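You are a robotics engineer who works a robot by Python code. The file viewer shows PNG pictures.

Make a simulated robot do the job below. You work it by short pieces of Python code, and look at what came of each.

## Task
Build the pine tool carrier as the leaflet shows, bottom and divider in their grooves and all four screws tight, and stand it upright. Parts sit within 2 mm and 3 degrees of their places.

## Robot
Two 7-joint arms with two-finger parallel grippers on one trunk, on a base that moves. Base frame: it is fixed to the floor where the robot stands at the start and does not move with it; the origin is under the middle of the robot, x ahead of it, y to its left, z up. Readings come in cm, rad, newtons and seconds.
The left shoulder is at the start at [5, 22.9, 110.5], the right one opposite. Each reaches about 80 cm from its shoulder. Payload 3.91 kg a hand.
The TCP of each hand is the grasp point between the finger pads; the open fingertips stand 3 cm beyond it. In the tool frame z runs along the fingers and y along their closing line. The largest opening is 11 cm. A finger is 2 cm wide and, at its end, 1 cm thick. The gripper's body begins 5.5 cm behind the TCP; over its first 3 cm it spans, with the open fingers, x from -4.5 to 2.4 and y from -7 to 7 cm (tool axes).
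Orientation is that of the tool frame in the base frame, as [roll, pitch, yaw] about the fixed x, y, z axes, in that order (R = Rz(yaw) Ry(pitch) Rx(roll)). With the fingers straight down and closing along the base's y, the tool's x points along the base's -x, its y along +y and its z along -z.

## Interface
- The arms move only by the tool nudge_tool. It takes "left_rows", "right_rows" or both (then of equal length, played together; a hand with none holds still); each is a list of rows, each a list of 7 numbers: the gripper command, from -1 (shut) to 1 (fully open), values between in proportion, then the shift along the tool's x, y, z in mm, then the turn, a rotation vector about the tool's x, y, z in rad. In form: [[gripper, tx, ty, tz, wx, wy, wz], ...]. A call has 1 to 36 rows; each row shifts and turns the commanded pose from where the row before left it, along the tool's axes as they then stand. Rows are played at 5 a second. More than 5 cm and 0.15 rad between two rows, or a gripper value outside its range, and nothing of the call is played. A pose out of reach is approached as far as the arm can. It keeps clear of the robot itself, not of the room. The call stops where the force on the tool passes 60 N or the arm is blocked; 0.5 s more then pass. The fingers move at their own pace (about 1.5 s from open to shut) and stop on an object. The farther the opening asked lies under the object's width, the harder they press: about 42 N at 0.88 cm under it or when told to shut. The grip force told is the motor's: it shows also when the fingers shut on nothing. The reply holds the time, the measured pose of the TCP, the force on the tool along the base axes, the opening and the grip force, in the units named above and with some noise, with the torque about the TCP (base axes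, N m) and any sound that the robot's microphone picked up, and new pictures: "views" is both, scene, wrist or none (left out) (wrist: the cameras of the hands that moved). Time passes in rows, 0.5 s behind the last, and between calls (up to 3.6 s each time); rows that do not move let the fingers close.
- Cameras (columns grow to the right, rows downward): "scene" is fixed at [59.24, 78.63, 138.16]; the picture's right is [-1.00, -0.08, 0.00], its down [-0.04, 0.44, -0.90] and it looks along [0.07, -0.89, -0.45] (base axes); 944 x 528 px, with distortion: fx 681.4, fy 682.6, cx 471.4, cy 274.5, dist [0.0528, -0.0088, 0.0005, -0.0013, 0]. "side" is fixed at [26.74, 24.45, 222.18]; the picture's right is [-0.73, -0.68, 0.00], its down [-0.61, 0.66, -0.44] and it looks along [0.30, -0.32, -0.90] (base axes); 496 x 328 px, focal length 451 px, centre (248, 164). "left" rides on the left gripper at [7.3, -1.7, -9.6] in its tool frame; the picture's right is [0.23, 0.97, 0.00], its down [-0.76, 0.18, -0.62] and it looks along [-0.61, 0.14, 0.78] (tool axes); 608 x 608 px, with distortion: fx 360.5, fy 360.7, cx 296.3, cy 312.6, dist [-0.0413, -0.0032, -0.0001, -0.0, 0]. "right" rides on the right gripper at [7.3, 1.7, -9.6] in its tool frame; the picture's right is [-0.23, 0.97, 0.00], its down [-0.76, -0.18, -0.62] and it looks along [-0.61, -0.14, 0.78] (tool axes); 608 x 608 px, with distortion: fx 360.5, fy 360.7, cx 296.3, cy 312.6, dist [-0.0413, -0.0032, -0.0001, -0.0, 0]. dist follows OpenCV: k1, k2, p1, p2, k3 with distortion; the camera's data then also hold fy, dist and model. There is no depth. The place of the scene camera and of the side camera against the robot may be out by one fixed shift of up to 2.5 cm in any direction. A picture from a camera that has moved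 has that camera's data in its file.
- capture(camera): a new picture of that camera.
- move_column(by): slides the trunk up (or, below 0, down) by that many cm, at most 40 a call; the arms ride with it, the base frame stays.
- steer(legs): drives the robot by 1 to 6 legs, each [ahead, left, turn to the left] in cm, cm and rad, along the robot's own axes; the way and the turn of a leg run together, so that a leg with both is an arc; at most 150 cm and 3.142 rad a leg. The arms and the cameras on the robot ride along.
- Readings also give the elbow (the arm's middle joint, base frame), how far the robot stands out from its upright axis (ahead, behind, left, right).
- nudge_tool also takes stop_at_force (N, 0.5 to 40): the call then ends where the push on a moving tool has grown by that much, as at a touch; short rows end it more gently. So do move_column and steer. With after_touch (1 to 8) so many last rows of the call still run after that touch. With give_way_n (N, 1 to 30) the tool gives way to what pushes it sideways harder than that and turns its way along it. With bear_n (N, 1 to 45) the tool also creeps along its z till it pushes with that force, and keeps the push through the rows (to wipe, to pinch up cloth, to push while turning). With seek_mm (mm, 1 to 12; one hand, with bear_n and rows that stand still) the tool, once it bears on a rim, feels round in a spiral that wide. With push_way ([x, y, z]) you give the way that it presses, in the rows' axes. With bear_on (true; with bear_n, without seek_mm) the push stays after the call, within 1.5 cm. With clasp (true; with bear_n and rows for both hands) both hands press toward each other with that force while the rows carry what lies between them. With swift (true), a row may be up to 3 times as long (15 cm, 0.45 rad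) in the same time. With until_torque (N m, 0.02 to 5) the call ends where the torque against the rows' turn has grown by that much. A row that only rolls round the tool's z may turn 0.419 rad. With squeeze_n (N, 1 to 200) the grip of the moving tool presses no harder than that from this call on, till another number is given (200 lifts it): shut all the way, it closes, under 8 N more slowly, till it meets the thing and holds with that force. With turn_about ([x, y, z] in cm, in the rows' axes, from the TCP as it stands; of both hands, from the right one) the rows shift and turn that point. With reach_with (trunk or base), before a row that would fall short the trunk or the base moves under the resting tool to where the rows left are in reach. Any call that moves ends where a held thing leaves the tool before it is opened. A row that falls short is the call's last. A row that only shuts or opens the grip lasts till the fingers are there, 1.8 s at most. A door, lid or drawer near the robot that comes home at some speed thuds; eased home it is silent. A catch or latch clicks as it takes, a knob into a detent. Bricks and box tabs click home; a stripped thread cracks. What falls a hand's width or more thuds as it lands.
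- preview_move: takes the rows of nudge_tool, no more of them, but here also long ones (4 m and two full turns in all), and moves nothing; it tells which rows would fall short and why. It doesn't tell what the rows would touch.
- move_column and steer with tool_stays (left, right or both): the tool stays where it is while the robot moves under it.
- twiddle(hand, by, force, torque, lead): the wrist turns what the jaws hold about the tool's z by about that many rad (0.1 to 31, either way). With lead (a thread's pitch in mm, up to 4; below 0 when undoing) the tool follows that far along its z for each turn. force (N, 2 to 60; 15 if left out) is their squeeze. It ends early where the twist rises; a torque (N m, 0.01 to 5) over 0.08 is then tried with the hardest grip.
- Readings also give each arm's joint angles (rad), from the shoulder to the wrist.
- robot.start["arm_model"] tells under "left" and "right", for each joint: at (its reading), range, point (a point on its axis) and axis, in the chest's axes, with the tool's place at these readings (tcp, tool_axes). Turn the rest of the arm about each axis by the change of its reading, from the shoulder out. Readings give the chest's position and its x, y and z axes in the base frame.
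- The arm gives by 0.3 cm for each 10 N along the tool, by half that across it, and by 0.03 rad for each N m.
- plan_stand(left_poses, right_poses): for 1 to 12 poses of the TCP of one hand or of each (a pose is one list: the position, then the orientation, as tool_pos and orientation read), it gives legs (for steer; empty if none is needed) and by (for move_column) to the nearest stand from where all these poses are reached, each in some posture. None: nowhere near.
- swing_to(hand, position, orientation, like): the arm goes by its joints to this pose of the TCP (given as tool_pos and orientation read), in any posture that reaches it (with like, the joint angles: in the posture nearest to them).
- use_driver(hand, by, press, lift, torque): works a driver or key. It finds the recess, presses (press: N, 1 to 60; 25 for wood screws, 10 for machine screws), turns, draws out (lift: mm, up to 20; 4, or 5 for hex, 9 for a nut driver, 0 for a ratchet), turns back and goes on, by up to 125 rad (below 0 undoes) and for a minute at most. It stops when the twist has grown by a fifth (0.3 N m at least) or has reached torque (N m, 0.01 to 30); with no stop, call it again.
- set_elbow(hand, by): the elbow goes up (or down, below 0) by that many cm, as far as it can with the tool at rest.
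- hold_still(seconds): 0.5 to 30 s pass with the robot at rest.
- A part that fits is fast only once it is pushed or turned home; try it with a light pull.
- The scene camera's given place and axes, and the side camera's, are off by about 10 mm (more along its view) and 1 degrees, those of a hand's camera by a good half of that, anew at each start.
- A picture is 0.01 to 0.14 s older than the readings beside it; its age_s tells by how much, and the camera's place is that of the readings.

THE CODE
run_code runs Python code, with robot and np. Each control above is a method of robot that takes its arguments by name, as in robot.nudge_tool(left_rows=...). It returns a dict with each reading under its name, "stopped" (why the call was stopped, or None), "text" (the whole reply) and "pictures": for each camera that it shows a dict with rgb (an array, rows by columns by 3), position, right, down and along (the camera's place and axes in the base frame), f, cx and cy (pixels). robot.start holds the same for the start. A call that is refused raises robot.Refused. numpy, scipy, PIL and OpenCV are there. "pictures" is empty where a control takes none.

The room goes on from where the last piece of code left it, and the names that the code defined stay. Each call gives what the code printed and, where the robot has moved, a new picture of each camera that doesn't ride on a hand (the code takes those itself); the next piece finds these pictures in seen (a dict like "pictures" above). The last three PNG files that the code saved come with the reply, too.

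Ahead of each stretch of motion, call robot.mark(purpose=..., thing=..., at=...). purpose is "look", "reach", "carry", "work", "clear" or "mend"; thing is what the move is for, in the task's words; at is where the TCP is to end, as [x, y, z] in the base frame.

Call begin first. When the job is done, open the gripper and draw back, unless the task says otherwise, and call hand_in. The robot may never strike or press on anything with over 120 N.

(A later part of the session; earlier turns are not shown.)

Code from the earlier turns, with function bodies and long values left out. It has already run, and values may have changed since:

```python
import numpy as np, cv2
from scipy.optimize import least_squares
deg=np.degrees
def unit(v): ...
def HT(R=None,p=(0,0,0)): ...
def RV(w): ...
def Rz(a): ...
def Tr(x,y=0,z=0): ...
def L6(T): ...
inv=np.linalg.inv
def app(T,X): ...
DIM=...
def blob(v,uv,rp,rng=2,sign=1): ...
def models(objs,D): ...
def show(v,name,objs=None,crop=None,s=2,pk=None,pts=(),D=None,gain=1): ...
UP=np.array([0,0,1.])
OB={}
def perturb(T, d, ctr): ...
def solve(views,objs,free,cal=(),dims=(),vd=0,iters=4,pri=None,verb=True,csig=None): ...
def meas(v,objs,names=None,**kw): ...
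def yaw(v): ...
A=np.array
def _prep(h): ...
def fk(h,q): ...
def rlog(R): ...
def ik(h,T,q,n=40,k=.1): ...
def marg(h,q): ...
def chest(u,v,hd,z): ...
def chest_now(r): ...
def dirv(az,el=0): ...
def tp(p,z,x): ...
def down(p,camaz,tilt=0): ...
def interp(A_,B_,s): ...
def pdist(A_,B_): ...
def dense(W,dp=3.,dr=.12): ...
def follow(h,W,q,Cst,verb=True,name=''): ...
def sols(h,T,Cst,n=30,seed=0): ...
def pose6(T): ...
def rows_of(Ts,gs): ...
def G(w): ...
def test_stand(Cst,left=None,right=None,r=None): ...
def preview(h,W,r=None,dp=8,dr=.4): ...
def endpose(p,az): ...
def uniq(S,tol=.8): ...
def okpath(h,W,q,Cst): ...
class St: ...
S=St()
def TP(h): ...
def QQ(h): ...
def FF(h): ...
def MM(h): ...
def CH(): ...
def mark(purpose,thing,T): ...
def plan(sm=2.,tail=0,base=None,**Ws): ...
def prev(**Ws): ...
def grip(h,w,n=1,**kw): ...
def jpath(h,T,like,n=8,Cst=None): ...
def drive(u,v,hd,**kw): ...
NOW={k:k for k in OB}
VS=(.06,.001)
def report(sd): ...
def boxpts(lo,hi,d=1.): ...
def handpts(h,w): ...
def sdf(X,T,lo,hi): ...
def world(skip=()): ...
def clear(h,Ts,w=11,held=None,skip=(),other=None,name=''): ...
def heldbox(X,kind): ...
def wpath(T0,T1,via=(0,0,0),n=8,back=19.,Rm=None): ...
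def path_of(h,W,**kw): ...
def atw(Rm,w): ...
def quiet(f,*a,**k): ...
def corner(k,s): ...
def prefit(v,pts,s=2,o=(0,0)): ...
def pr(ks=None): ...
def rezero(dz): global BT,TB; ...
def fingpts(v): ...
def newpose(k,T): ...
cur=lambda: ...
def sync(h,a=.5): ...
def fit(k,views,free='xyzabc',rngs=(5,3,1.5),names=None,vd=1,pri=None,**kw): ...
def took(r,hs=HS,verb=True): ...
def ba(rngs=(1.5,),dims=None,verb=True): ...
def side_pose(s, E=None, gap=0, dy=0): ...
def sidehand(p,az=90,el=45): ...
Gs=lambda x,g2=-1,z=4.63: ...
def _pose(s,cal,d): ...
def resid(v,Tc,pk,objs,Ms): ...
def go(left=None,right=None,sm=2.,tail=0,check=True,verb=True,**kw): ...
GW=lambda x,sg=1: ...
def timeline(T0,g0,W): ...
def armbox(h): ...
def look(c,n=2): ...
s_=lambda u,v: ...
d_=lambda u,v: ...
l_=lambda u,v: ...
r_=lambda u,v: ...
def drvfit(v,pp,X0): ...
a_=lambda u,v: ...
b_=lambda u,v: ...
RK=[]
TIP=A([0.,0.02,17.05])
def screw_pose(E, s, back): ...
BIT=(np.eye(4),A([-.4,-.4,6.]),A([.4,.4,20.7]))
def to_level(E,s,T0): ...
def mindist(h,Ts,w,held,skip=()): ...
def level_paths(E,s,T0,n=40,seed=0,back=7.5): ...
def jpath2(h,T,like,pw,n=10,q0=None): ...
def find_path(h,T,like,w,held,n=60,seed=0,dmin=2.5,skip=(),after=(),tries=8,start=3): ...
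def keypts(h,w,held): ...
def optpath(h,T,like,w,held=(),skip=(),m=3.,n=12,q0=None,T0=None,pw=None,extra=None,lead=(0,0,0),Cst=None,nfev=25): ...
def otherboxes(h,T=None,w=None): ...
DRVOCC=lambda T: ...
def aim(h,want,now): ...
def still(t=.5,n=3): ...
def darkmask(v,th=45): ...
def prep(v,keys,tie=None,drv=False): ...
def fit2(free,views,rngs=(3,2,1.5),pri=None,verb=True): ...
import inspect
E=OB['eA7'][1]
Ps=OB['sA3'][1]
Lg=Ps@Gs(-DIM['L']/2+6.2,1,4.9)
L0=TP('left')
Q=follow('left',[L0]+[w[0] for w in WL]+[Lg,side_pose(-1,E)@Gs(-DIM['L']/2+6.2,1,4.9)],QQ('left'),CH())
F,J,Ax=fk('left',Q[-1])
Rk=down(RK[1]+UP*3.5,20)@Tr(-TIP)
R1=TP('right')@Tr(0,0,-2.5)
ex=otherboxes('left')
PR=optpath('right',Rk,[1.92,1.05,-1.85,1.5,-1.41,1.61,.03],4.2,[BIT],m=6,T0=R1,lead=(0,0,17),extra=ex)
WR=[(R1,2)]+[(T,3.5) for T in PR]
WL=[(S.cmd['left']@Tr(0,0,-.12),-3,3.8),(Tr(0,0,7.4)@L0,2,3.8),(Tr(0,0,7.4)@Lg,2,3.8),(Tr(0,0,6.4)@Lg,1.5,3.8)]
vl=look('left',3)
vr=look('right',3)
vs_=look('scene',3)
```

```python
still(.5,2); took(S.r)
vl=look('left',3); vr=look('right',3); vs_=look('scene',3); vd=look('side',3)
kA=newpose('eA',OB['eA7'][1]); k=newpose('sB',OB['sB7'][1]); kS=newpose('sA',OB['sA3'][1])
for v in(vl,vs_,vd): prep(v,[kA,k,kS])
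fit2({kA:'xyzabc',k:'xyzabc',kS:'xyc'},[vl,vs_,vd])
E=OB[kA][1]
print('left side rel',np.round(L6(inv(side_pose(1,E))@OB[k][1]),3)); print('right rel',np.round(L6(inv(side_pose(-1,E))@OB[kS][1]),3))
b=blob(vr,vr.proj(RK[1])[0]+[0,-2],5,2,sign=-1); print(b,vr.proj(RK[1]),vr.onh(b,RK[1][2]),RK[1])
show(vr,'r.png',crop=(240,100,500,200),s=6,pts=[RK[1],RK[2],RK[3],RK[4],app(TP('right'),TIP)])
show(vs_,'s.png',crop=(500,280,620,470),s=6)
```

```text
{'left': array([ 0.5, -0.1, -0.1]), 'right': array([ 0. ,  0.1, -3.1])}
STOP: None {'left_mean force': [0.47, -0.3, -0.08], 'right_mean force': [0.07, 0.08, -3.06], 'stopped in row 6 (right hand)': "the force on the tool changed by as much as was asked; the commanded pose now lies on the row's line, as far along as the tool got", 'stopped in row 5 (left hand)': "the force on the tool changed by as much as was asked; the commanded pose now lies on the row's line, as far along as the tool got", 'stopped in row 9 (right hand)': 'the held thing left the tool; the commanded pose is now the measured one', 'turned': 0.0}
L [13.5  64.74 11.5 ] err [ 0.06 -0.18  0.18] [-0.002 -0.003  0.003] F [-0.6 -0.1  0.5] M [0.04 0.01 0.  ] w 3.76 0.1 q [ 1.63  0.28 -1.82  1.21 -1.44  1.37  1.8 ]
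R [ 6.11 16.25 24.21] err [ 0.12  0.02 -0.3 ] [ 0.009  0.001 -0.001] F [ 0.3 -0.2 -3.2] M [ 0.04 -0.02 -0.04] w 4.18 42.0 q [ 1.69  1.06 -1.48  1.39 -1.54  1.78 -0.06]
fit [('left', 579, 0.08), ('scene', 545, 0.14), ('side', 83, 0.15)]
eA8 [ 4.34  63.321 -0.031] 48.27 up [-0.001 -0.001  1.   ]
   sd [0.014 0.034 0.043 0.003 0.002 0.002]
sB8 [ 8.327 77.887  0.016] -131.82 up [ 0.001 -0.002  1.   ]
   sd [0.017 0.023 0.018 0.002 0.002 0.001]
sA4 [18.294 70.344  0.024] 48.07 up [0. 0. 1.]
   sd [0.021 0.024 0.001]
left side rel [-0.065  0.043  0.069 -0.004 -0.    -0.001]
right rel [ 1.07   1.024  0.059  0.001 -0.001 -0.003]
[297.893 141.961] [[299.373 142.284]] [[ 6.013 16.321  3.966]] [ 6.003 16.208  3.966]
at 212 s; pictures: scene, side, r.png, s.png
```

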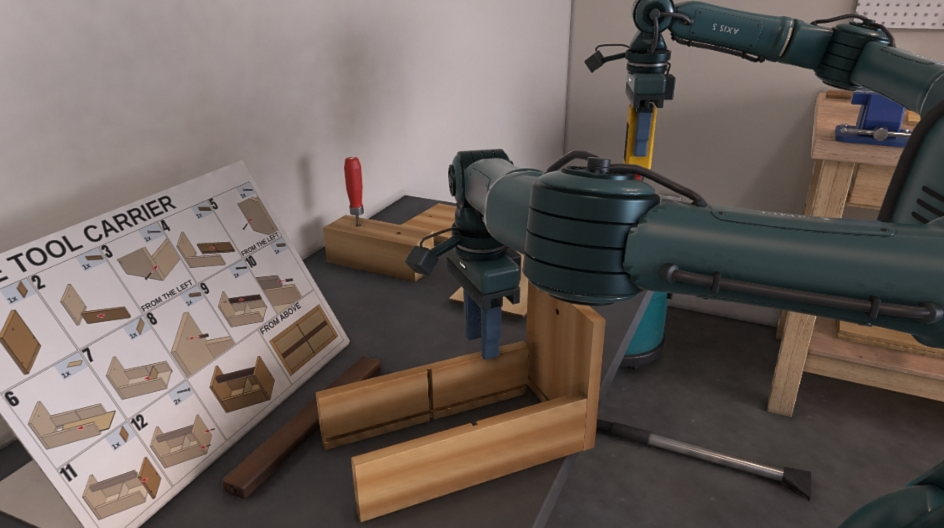

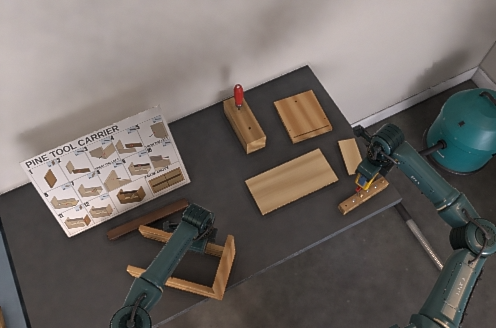

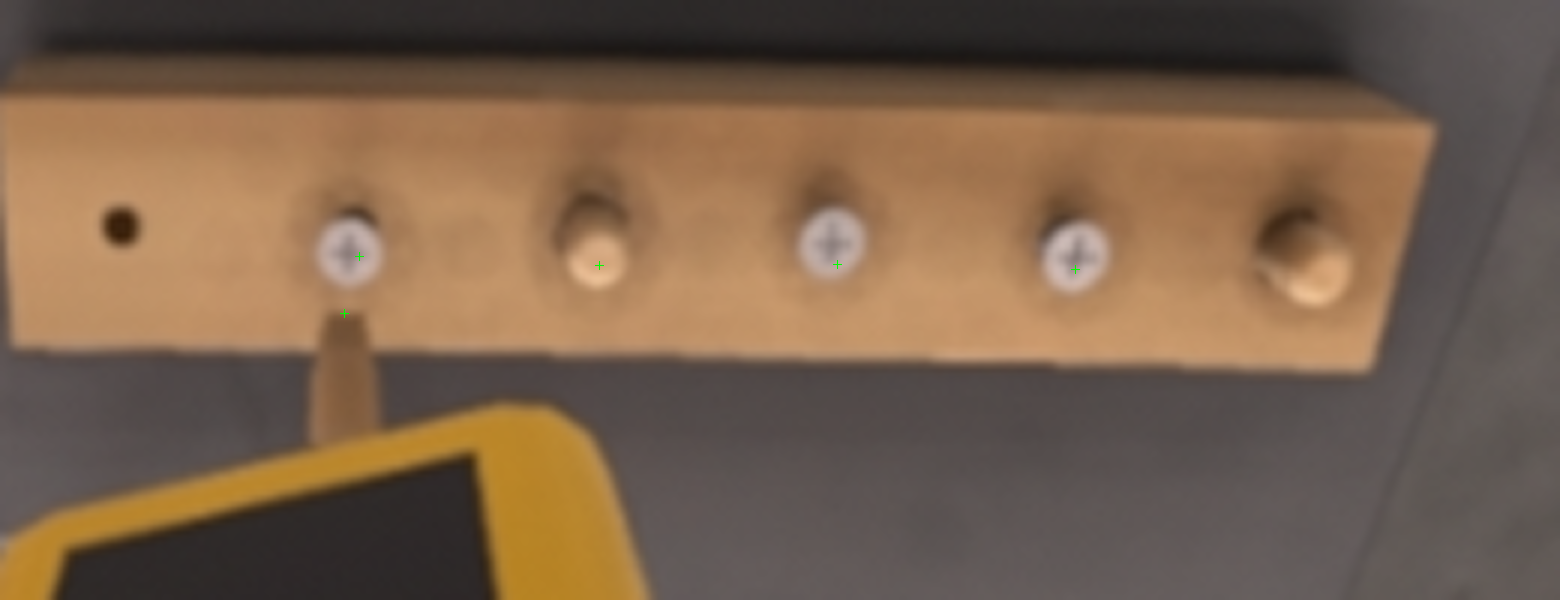

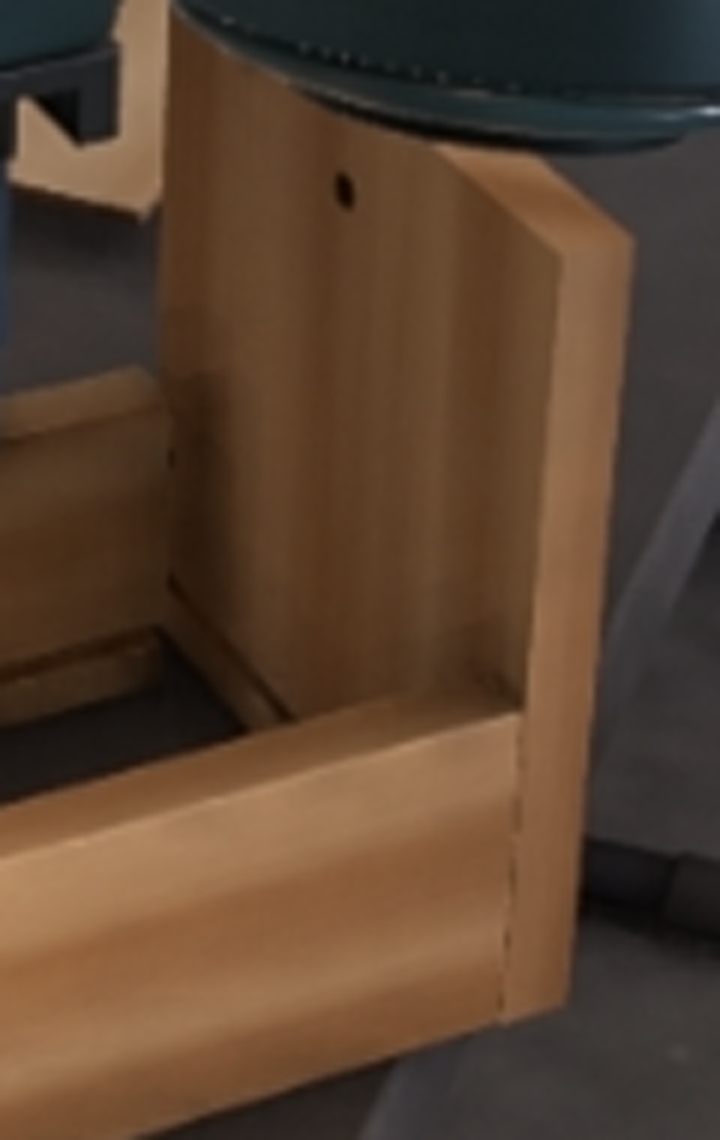

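```python
for q_ in list(S.r):
    if q_.startswith('stopped in') or q_=='turned': S.r.pop(q_)
Ps=OB[kS][1]; Lg=Ps@Gs(-DIM['L']/2+6.2,1,4.9)
hd=vr.onh(b,RK[1][2])[0]
Rw=down(hd+UP*.55,20)@Tr(-TIP)
mark('reach','second side (left hand); second screw (driver)',Lg)
go(left=[(interp(Lg,aim('left',Lg,TP('left')),.5),1.6,3.4)],right=[(aim('right',Rw,TP('right')),1)],tail=1)
grip('left',0)
still(.5,1)
vr=look('right',3); tip=app(TP('right'),TIP)
b=blob(vr,vr.proj(hd)[0],5,2,sign=-1); print('tip',np.round(tip,2),'head',hd,vr.onh(b,RK[1][2]))
show(vr,'r.png',crop=(260,120,340,190),s=10,pts=[hd,tip])
```

```text
preview 7 rows: every row is in reach
L [13.42 64.99  4.86] err [ 0.   -0.04  0.02] [-0.004 -0.004  0.005] F [ 0.2 -0.2  0.4] M [-0.   -0.02  0.02] w 3.39 0.1 q [ 1.52  0.26 -1.86  1.16 -1.5   1.27  1.79]
R [ 6.28 16.45 21.68] err [ 0.39  0.13 -0.19] [ 0.006  0.006 -0.004] F [-0.5 -1.  -3.6] M [ 0.02 -0.    0.  ] w 4.18 41.9 q [ 1.64  1.07 -1.49  1.41 -1.56  1.73 -0.05]
STOP: None {'left_mean force': [0.09, 0.26, 0.27], 'right_mean force': [-0.1, -0.17, -2.93]}
L [13.44 64.98  4.85] err [ 0.03 -0.05  0.01] [-0.004 -0.004  0.003] F [-0.4 -0.6 -0.2] M [-0.04  0.01 -0.03] w 1.5 42.7 q [ 1.52  0.26 -1.86  1.16 -1.5   1.27  1.79]
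{'left': array([0.9, 0.1, 0.5]), 'right': array([-0.3, -0.2, -3.3])}
tip [ 6.2  16.39  4.65] head [ 6.013 16.321  3.966] [[ 6.166 16.341  3.966]]
at 215 s; pictures: scene, side, r.png
```

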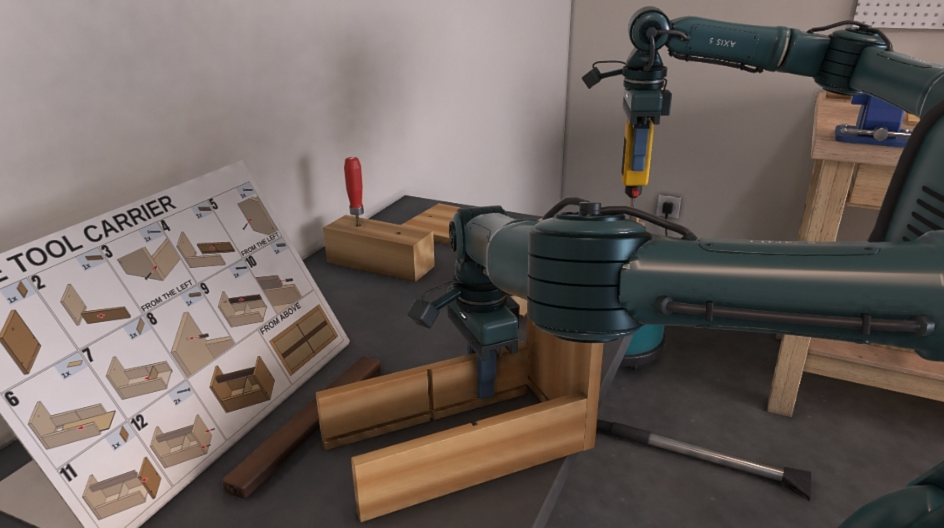

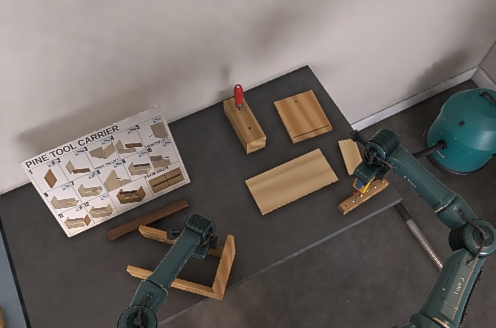

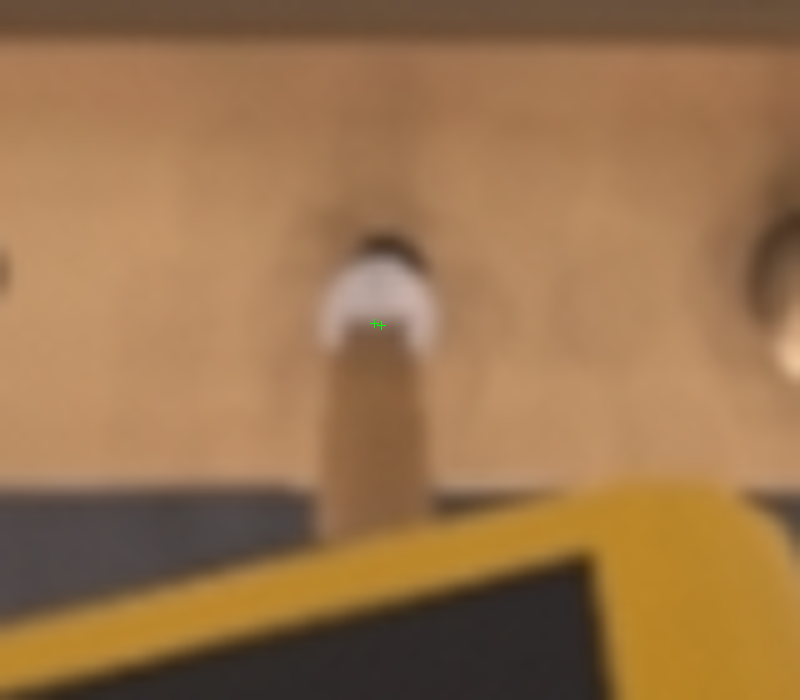

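```python
vl=look('left',3); vs_=look('scene',3); vd=look('side',3)
kS=newpose('sA',OB[kS][1])
for v in(vl,vs_,vd): prep(v,[kA,k,kS])
fit2({kS:'xyzabc'},[vl,vs_,vd])
print('right rel',np.round(L6(inv(side_pose(-1,E))@OB[kS][1]),3))
XS=inv(TP('left'))@OB[kS][1]; print(np.round(XS,3))
show(vl,'l.png',cur())
```

```text
fit [('left', 359, 0.11), ('scene', 481, 0.17), ('side', 80, 0.2)]
sA5 [18.327 70.225 -0.118] 47.9 up [-0.001  0.008  1.   ]
   sd [0.034 0.04  0.015 0.002 0.002 0.002]
right rel [ 1.003  0.921 -0.083  0.009  0.    -0.007]
[[ 1.     0.004  0.001  7.167]
 [ 0.004 -1.     0.011  0.121]
 [ 0.001 -0.011 -1.     4.969]
 [ 0.     0.     0.     1.   ]]
at 215 s; pictures: l.png
```

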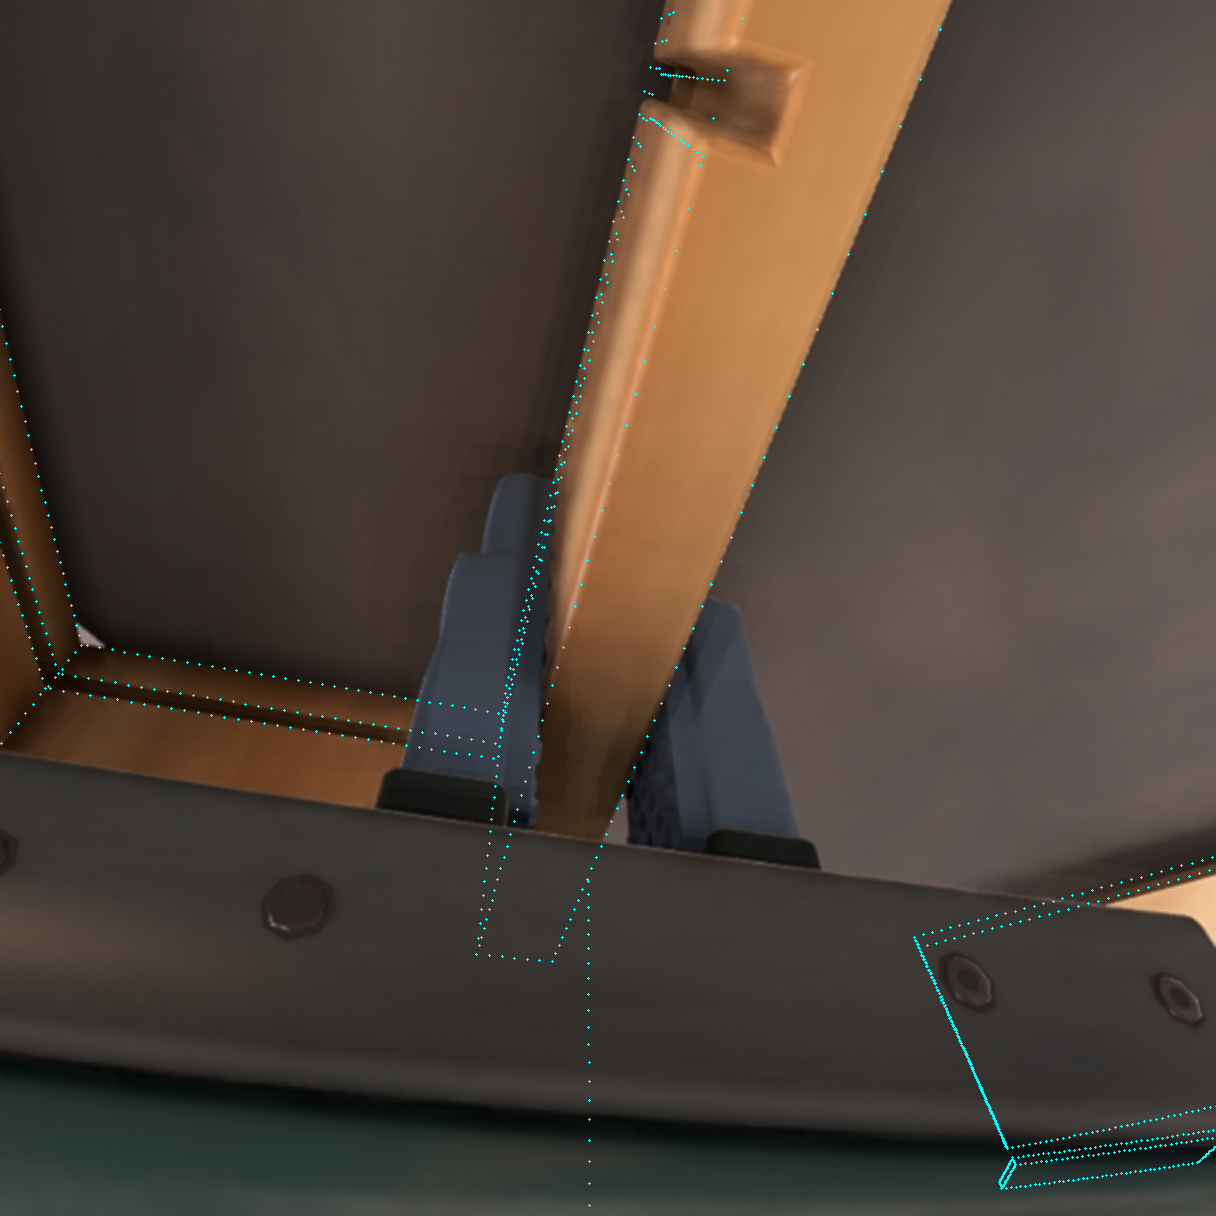

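```python
T=TP('left'); XS=inv(T)@OB['sA4'][1]; print(np.round(XS,3))
XS=HT(XS[:3,:3],[XS[0,3],0,XS[2,3]]); 
# square the side to the pads (roll and yaw), keep its pitch
xx=unit([XS[0,0],0,XS[2,0]]); XS[:3,:3]=np.c_[xx,[0,-1,0],np.cross(xx,[0,-1,0])]; print(np.round(XS,3))
E=OB[kA][1]; E0=HT(Rz(yaw(E[:3,0])),[E[0,3],E[1,3],0.02])
want=side_pose(-1,E0,0.0,-.02)@inv(XS)
C=aim('left',want,T); dd=E0[:3,0]
mark('carry','second side',want)
tipn=app(TP('right'),TIP); hd=A([6.07,16.35,3.966])
go(left=[(Tr(0,0,.25)@S.cmd['left'],-1),(Tr(dd*.5+UP*.25)@C,.5),(Tr(dd*.1+UP*.1)@C,.3),(Tr(-UP*.03)@C,-1)],right=[(Tr((hd+UP*.55-tipn)*[.8,.8,.8])@S.cmd['right'],-4)],tail=2,sm=1.5)
still(.5,2)
vl=look('left',3); vs_=look('scene',3); vd=look('side',3)
kS=newpose('sA',TP('left')@XS); kA=newpose('eA',E); k=newpose('sB',OB[k][1])
print('by hand',np.round(L6(inv(side_pose(-1,E))@OB[kS][1]),3))
for v in(vl,vs_,vd): prep(v,[kA,k,kS])
fit2({kA:'xyc',k:'xyc',kS:'xyabc'},[vl,vs_,vd])
E=OB[kA][1]
print('left side rel',np.round(L6(inv(side_pose(1,E))@OB[k][1]),3)); print('right rel',np.round(L6(inv(side_pose(-1,E))@OB[kS][1]),3))
print('tip',app(TP('right'),TIP))
show(vl,'l.png',cur()); show(vs_,'s.png',cur(),crop=(300,280,620,528),s=4)
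```

```text
[[ 1.     0.001  0.     7.234]
 [ 0.001 -1.     0.004  0.017]
 [ 0.    -0.004 -1.     4.826]
 [ 0.     0.     0.     1.   ]]
[[ 1.     0.     0.     7.234]
 [ 0.    -1.     0.     0.   ]
 [ 0.     0.    -1.     4.826]
 [ 0.     0.     0.     1.   ]]
preview 8 rows: every row is in reach
STOP: None {'left_mean force': [1.77, 0.95, 1.71], 'right_mean force': [0.0, -0.34, -3.03]}
L [13.49 63.48  4.93] err [-0.02 -0.02  0.13] [0.    0.    0.003] F [1.4 2.3 2.5] M [-0.02  0.    0.01] w 1.5 41.7 q [ 1.51  0.21 -1.85  1.11 -1.49  1.29  1.79]
R [ 6.07 16.3  21.56] err [ 0.28  0.01 -0.2 ] [ 0.006  0.006 -0.004] F [ 0.2 -0.9 -3.1] M [0.01 0.01 0.01] w 4.18 41.6 q [ 1.64  1.08 -1.49  1.42 -1.56  1.73 -0.05]
{'left': array([1.8, 1.5, 2.6]), 'right': array([-0.2,  0. , -3.2])}
by hand [-0.011  0.074  0.137  0.007 -0.001  0.001]
fit [('left', 365, 0.1), ('scene', 469, 0.13), ('side', 83, 0.13)]
eA9 [ 4.317 63.159 -0.031] 47.97 up [-0.001 -0.001  1.   ]
   sd [0.032 0.058 0.003]
sB9 [ 8.378 77.859  0.016] -132.29 up [ 0.001 -0.002  1.   ]
   sd [0.025 0.027 0.001]
sA6 [18.268 68.901  0.104] 48.2 up [0.001 0.005 1.   ]
   sd [0.038 0.044 0.002 0.002 0.002]
left side rel [-0.18  -0.062  0.069 -0.004 -0.    -0.005]
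right rel [ 0.146  0.244  0.137  0.007 -0.002  0.004]
tip [ 5.972 16.226  4.515]
at 218 s; pictures: scene, side, l.png, s.png
```

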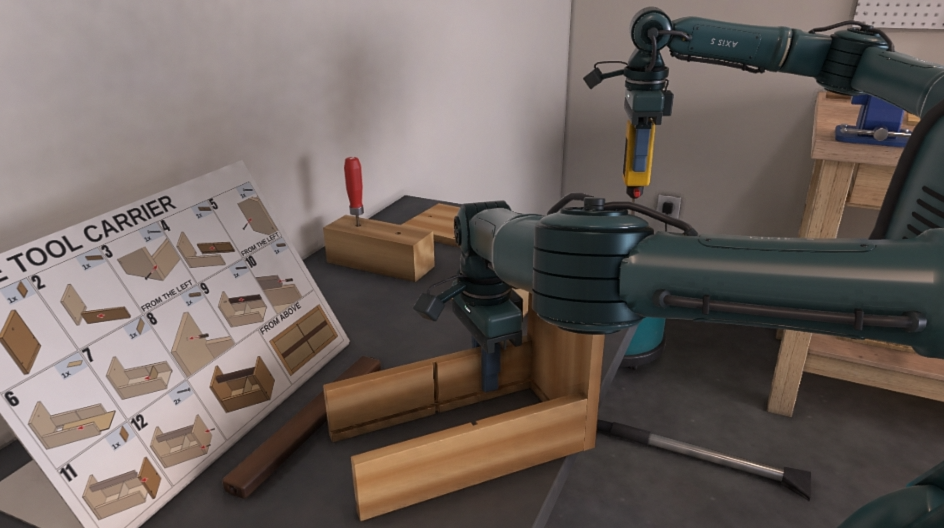

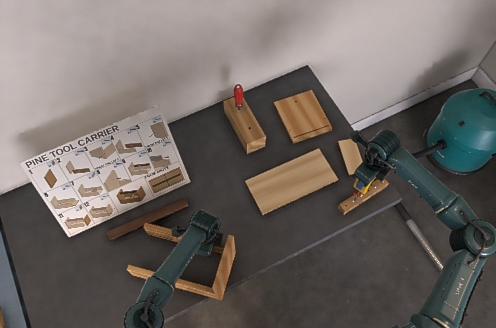

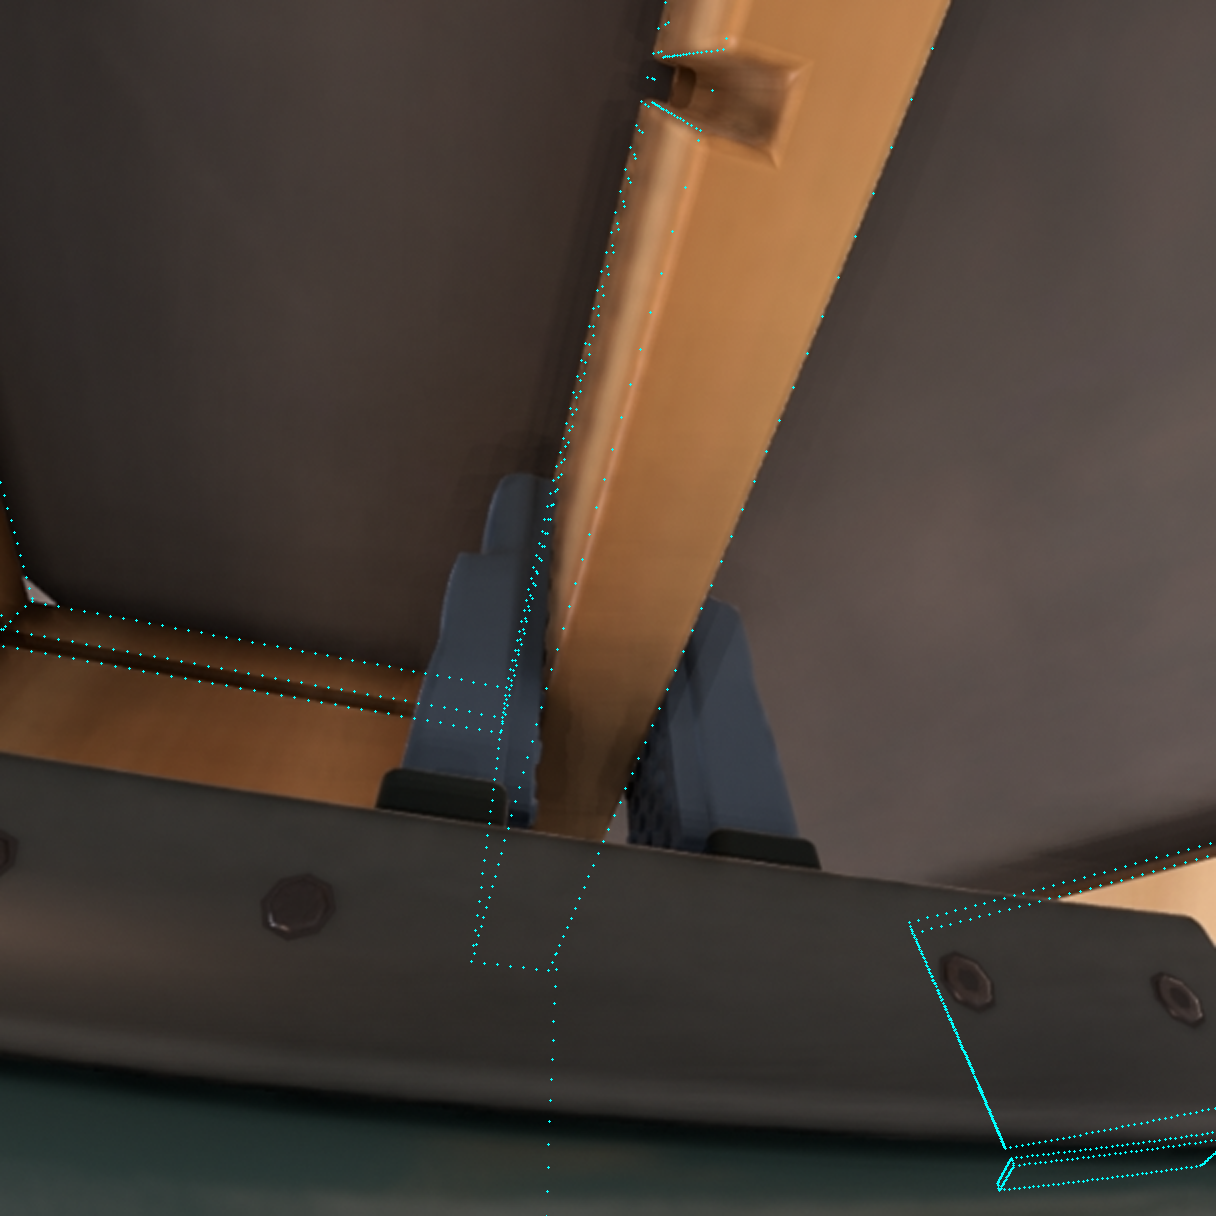

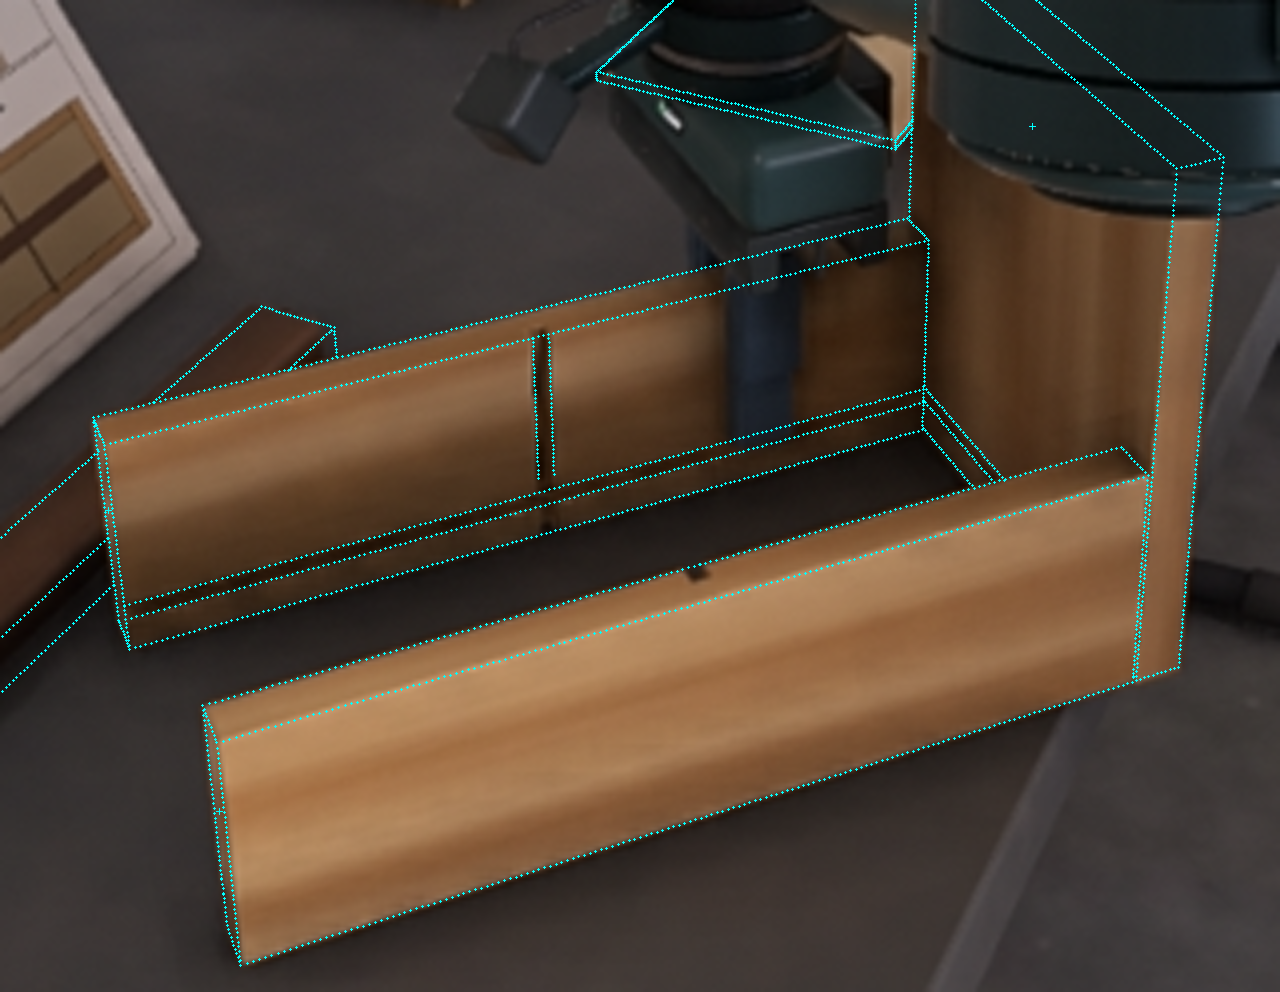

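```python
src='''
def fitg(groups,views,rngs=(3,2,1.5),pri=None,verb=True,vd=1.,names=None,**kw):
    """groups: list of (keys,dofs); the keys of a group move as one body"""
    for rng in rngs:
        for v in views: meas(v,OB,names,rng=rng,thr=3,step=4,**kw)
        O0=dict(OB); Ms=models(OB,DIM); hv=[v for v in views if v.tool is not None]; d0=[v.d.copy() for v in hv]
        ctr=[np.mean([O0[k][1][:3,3] for k in ks],0) for ks,m in groups]
        def un(x):
            O=dict(O0); j=0
            for (ks,m),c in zip(groups,ctr):
                e=np.zeros(6)
                for ch in m: e['xyzabc'.index(ch)]=x[j]; j+=1
                M=Tr(c+e[:3])@HT(RV(e[3:]))@Tr(-c)
                for k in ks: O[k]=(O0[k][0],M@O0[k][1])
            return O,x[j:].reshape(-1,6),j
        def f(x):
            O,D_,j=un(x); R=[]
            for v in views:
                if v.tool is not None: old=v.d; v.d=D_[[id(w) for w in hv].index(id(v))]
                r=resid(v,v.T,v.pk,O,Ms); R.append(np.sign(r)*np.sqrt(.25*np.log1p((r/.5)**2))/.8)
                if v.tool is not None: v.d=old
            R.append((D_/(np.r_[[VS[0]]*3,[VS[1]]*3]*vd)).ravel())
            R.append(x[:j]/np.array([(pri or (2,2,2,.2,.2,.2))['xyzabc'.index(ch)] for ks,m in groups for ch in m]))
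            return np.concatenate(R)
        n=sum(len(m) for ks,m in groups); x0=np.r_[np.zeros(n),np.ravel(d0)]
        sc=np.r_[[.1 if ch in 'xyz' else .003 for ks,m in groups for ch in m],np.tile([.04]*3+[.001]*3,len(hv))]
        so=least_squares(f,x0,x_scale=sc,max_nfev=12); O,D_,j=un(so.x); OB.update(O)
        for v,d in zip(hv,D_): v.d=d.copy()
    sd=np.sqrt(np.diag(np.linalg.inv(so.jac.T@so.jac)))[:n]
    if verb:
        print('fit',[(v.c,len(r),round(float(np.median(np.abs(r))),2)) for v in views for r in [resid(v,v.T,v.pk,OB,Ms)] if len(r)]); j=0
        for ks,m in groups: pr([ks[0]]); print('   sd',m,np.round(sd[j:j+len(m)],3)); j+=len(m)
'''
open('lib7.py','w').write(src); exec(src)
RELL=inv(OB['eA8'][1])@OB['sB8'][1]
OB[kA]=('end',OB[k][1]@inv(RELL))
fitg([([kA,k],'xyc'),([kS],'xyabc')],[vl,vs_,vd])
E=OB[kA][1]; print('right rel',np.round(L6(inv(side_pose(-1,E))@OB[kS][1]),3), 'by hand',np.round(L6(inv(side_pose(-1,E))@TP('left')@XS),3))
vr=look('right',3); tip=app(TP('right'),TIP)
show(vr,'r.png',crop=(260,120,340,190),s=10,pts=[hd,tip])
```

```text
fit [('left', 366, 0.13), ('scene', 467, 0.12), ('side', 83, 0.15)]
eA9 [ 4.254 63.302 -0.031] 47.81 up [-0.001 -0.001  1.   ]
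   sd xyc [0.012 0.02  0.001]
sA6 [18.273 68.895  0.104] 48.2 up [0.001 0.004 1.   ]
   sd xyabc [0.04  0.047 0.002 0.002 0.002]
right rel [ 0.1    0.133  0.137  0.006 -0.002  0.007] by hand [ 0.114  0.132  0.137  0.007 -0.001  0.009]
at 218 s; pictures: r.png
```

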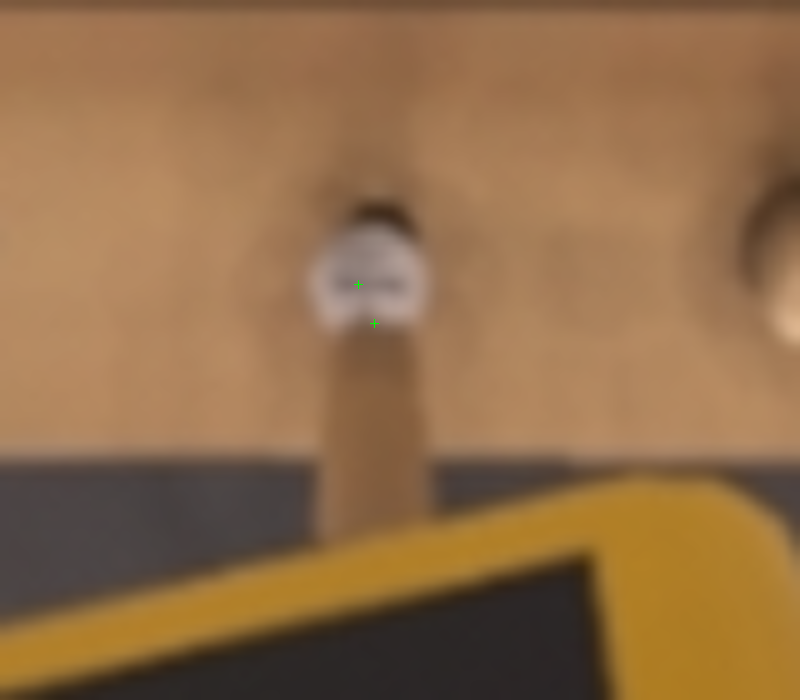

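```python
mark('work','second screw',TP('right'))
r=robot.use_driver(hand='right',by=1.0,press=6,lift=20); print(r['text'][:400]); S.cmd.pop('right'); took(r); S.cmd['right']=TP('right')
vr=look('right',3); tip=app(TP('right'),TIP); print(tip)
show(vr,'r.png',crop=(230,100,370,200),s=8,pts=[hd,tip])
```

```text
clock: 253.4
left_tool_pos: [62.42, 4.77, 86.93]
left_orientation: [-3.133, 0.0, 0.486]
left_force: [0.1, 0.2, 3.2]
left_mean force: [0.13, 0.22, 2.94]
left_wrist_torque: [-0.03, 0.03, 0.0]
left_width: 1.5
left_gripper_force: 41.8
left_joint angles: [1.51, 0.208, -1.852, 1.108, -1.492, 1.288, 1.789]
left_elbow: [52.89, 31.9, 114.35]
right_tool_pos: [39.21, -36.86, 105.01]
right_orientation: [3.137
STOP: None {'left_mean force': [0.13, 0.22, 2.94], 'right_mean force': [0.09, 0.04, -3.34], 'turned': 0.0}
L [13.46 63.3   4.89] err [-0.05 -0.2   0.09] [0.002 0.002 0.   ] F [0.  0.2 3.2] M [-0.04  0.02  0.  ] w 1.5 41.8 q [ 1.51  0.21 -1.85  1.11 -1.49  1.29  1.79]
R [ 6.14 16.21 22.97]  F [ 0.1  0.1 -3.2] M [ 0.03  0.02 -0.03] w 4.18 41.5 q [ 1.63  1.07 -1.43  1.41 -1.58  1.77  1.1 ]
[ 6.104 16.101  5.92 ]
at 253 s; pictures: scene, side, r.png
```

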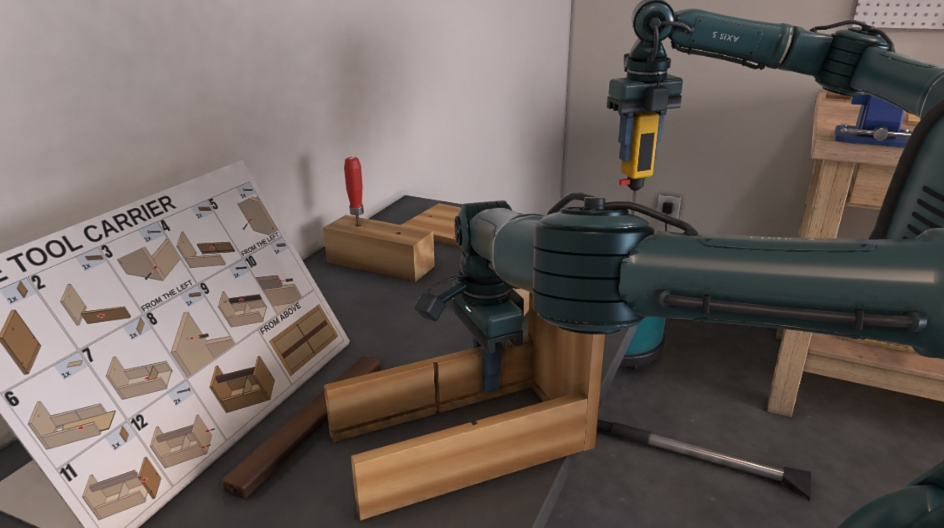

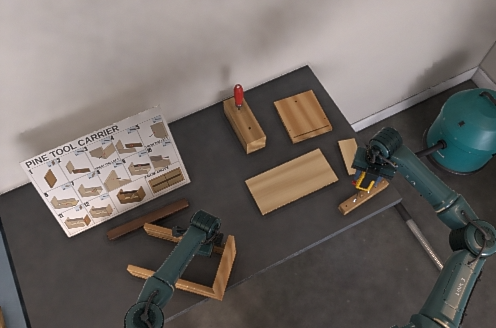

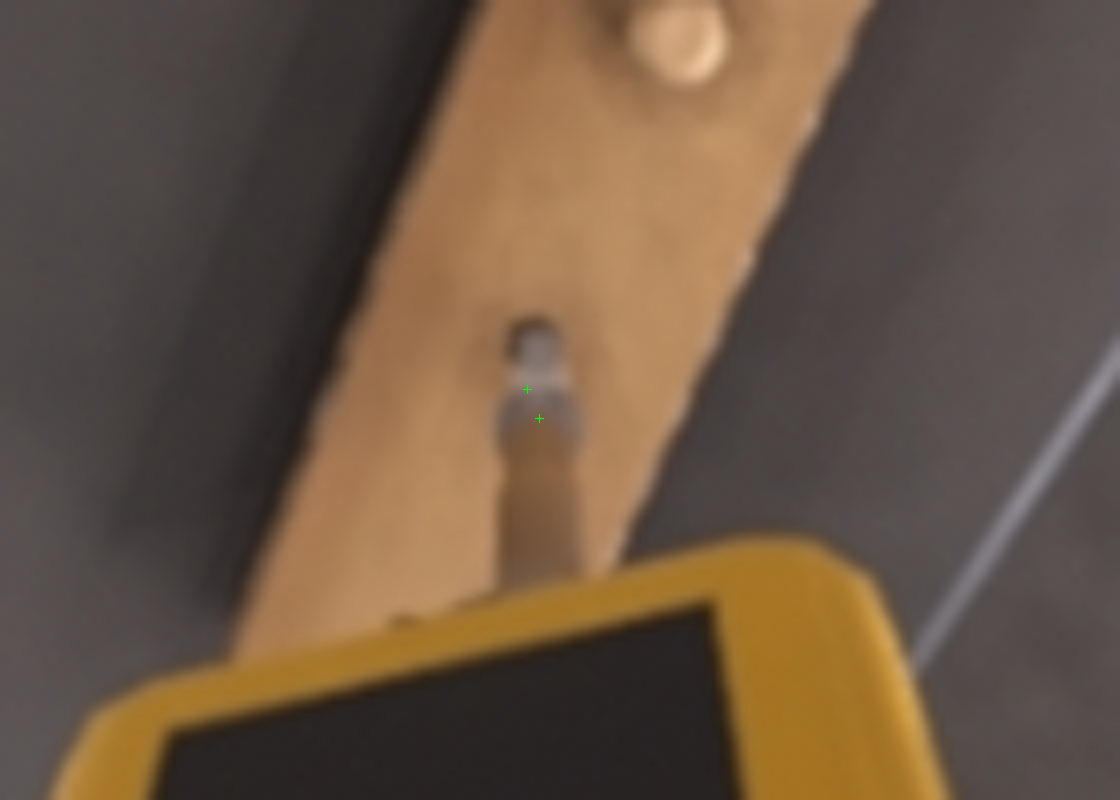

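```python
def refit_all(groups,cams=('left','scene','side'),keys=None,drv=False,**kw):
    V=[look(c,3) for c in cams]
    for v in V: prep(v,keys or [q for g in groups for q in g[0]],drv=drv)
    fitg(groups,V,**kw); return V
still(.5,2)
V=refit_all([([kA,k],'xyc'),([kS],'xyabc')])
E=OB[kA][1]; print('right rel',np.round(L6(inv(side_pose(-1,E))@OB[kS][1]),3), 'by hand',np.round(L6(inv(side_pose(-1,E))@TP('left')@XS),3))
R1=Tr(0,0,3.5)@TP('right'); Tl=screw_pose(E,-1,6.)
print(np.round(Tl[:3,3],1))
for like in ([0.6,1.08,-1.7,2.15,-2.02,-0.7,-0.3],):
    PR=optpath('right',Tl,like,4.2,[BIT],m=5,T0=R1,pw=[1.5,1,1,1,1,.6,.8],lead=(0,0,20),extra=otherboxes('left'))
for T in PR: print(np.round(app(T,TIP),1),np.round(T[:3,3],1),np.round(T[:3,2],2))
WR=[(R1,1.5)]+[(T,3) for T in PR]
clear('right',path_of('right',WR)[2:],4.2,BIT,other=([TP('left')],1.5))
follow('right',[TP('right')]+[w[0] for w in WR]+[screw_pose(E,-1,-.5)],QQ('right'),CH());
prev(right=WR+[screw_pose(E,-1,-.5)])
```

```text
{'left': array([0.1, 0.4, 3.1]), 'right': array([-0.1,  0.2, -3.4])}
fit [('left', 301, 0.19), ('scene', 473, 0.15), ('side', 81, 0.18)]
eA9 [ 4.199 63.278 -0.031] 47.53 up [-0.001 -0.001  1.   ]
   sd xyc [0.012 0.019 0.001]
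sA6 [18.211 68.824  0.104] 48.27 up [ 0.    -0.002  1.   ]
   sd xyabc [0.034 0.041 0.002 0.002 0.002]
right rel [ 0.093  0.172  0.137 -0.001 -0.001  0.013] by hand [ 0.048  0.065  0.097  0.01  -0.001  0.011]
[-7.4 40.6  4.6]
opt cost 1.99 q1 [ 0.65  1.23 -1.69  2.   -2.07 -0.72 -0.27]
[ 9.2 18.8 10. ] [ 6.2 17.9 26.8] [ 0.18  0.06 -0.98]
[11.6 21.6 10.3] [ 6.  19.5 26.3] [ 0.32  0.12 -0.94]
[13.2 24.3 10.3] [ 5.6 21.2 25.3] [ 0.45  0.18 -0.88]
[14.3 27.1 10.2] [ 5.1 23.  23.9] [ 0.54  0.25 -0.8 ]
[14.9 30.  10. ] [ 4.3 24.7 22.3] [ 0.62  0.31 -0.72]
[14.9 32.9  9.7] [ 3.4 26.5 20.5] [ 0.68  0.38 -0.63]
[14.5 35.8  9.4] [ 2.3 28.2 18.6] [ 0.71  0.44 -0.54]
[13.6 38.8  8.9] [ 1.  30.1 16.5] [ 0.74  0.51 -0.44]
[12.1 41.9  8.2] [-0.5 32.1 14.1] [ 0.74  0.58 -0.35]
[10.1 45.2  7.1] [-2.4 34.3 11.3] [ 0.73  0.64 -0.24]
[ 7.5 48.9  5.9] [-4.6 37.   8.1] [ 0.71  0.69 -0.13]
[ 4.1 53.2  4.6] [-7.4 40.6  4.6] [ 0.68  0.74 -0.  ]
clear right  [('held', 'rack', -0.9, 0), ('held', 'eA', 2.4, 20), ('held', 'table', 3.8, 0), ('held', 'sA', 3.9, 20), ('fing', 'table', 4.8, 20)]
 right err 0.000 jump 0.12 marg [1.04 0.99 0.81 0.32 0.81 0.26 1.91] q [ 0.69  1.06 -1.64  1.94 -1.91 -0.61 -0.39] elbow [-29.  10.  22.]
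preview 24 rows: every row is in reach
at 254 s; pictures: scene, side
```

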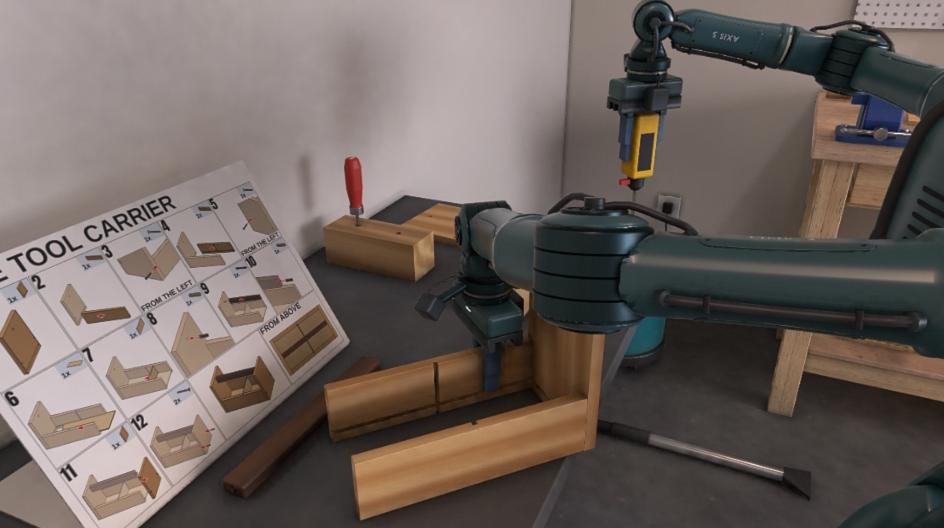

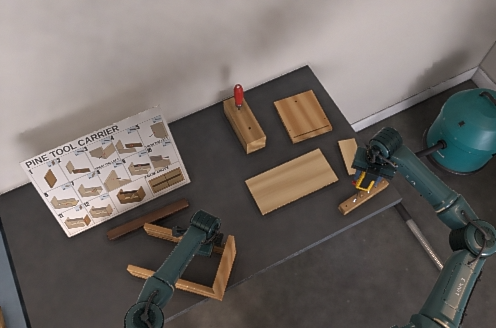

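```python
mark('carry','second screw',Tl)
pv=app(E,[0,-DIM['sy'],0]); Cl=Tr(pv)@HT(Rz(-deg(.011)))@Tr(-pv)@Tr(0,0,-.06)@S.cmd['left']
go(right=WR,left=[(S.cmd['left'],-16),(Cl,-6)],tail=2)
still(.5,2)
V=refit_all([([kA,k],'xyc'),([kS],'xyabc')],cams=('left','right','scene','side'),drv=True)
E=OB[kA][1]; print('right rel',np.round(L6(inv(side_pose(-1,E))@OB[kS][1]),3), 'by hand',np.round(L6(inv(side_pose(-1,E))@TP('left')@XS),3))
vr=V[1]; show(vr,'r.png',cur(),pk=vr.pk); show(vr,'r2.png',crop=(220,0,420,220),s=6)
```

```text
preview 24 rows: every row is in reach
STOP: None {'left_mean force': [-0.27, 0.63, 5.38], 'right_mean force': [0.02, 0.2, -3.09]}
L [13.52 63.28  4.82] err [-0.05 -0.18  0.08] [0.    0.002 0.006] F [-0.5  1.   5.2] M [ 0.06 -0.06  0.19] w 1.5 42.3 q [ 1.51  0.2  -1.85  1.1  -1.49  1.29  1.78]
R [-7.39 40.65  4.51] err [ 0.01  0.03 -0.1 ] [ 0.003 -0.002 -0.001] F [ 0.2  0.2 -3.8] M [-0.03  0.02 -0.01] w 4.18 42.0 q [ 0.61  1.23 -1.65  1.99 -2.09 -0.72 -0.26]
{'left': array([-0.6,  0. ,  5. ]), 'right': array([-0.3, -0.4, -3.4])}
fit [('left', 214, 0.21), ('right', 117, 0.18), ('scene', 479, 0.13), ('side', 78, 0.15)]
eA9 [ 4.217 63.271 -0.031] 47.58 up [-0.001 -0.001  1.   ]
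   sd xyc [0.012 0.018 0.001]
sA6 [18.377 68.834  0.104] 48.36 up [ 0.009 -0.01   1.   ]
   sd xyabc [0.034 0.041 0.002 0.002 0.002]
right rel [ 0.199  0.062  0.137 -0.008 -0.01   0.014] by hand [ 0.039 -0.024  0.02   0.008  0.     0.005]
at 261 s; pictures: scene, side, r.png, r2.png
```

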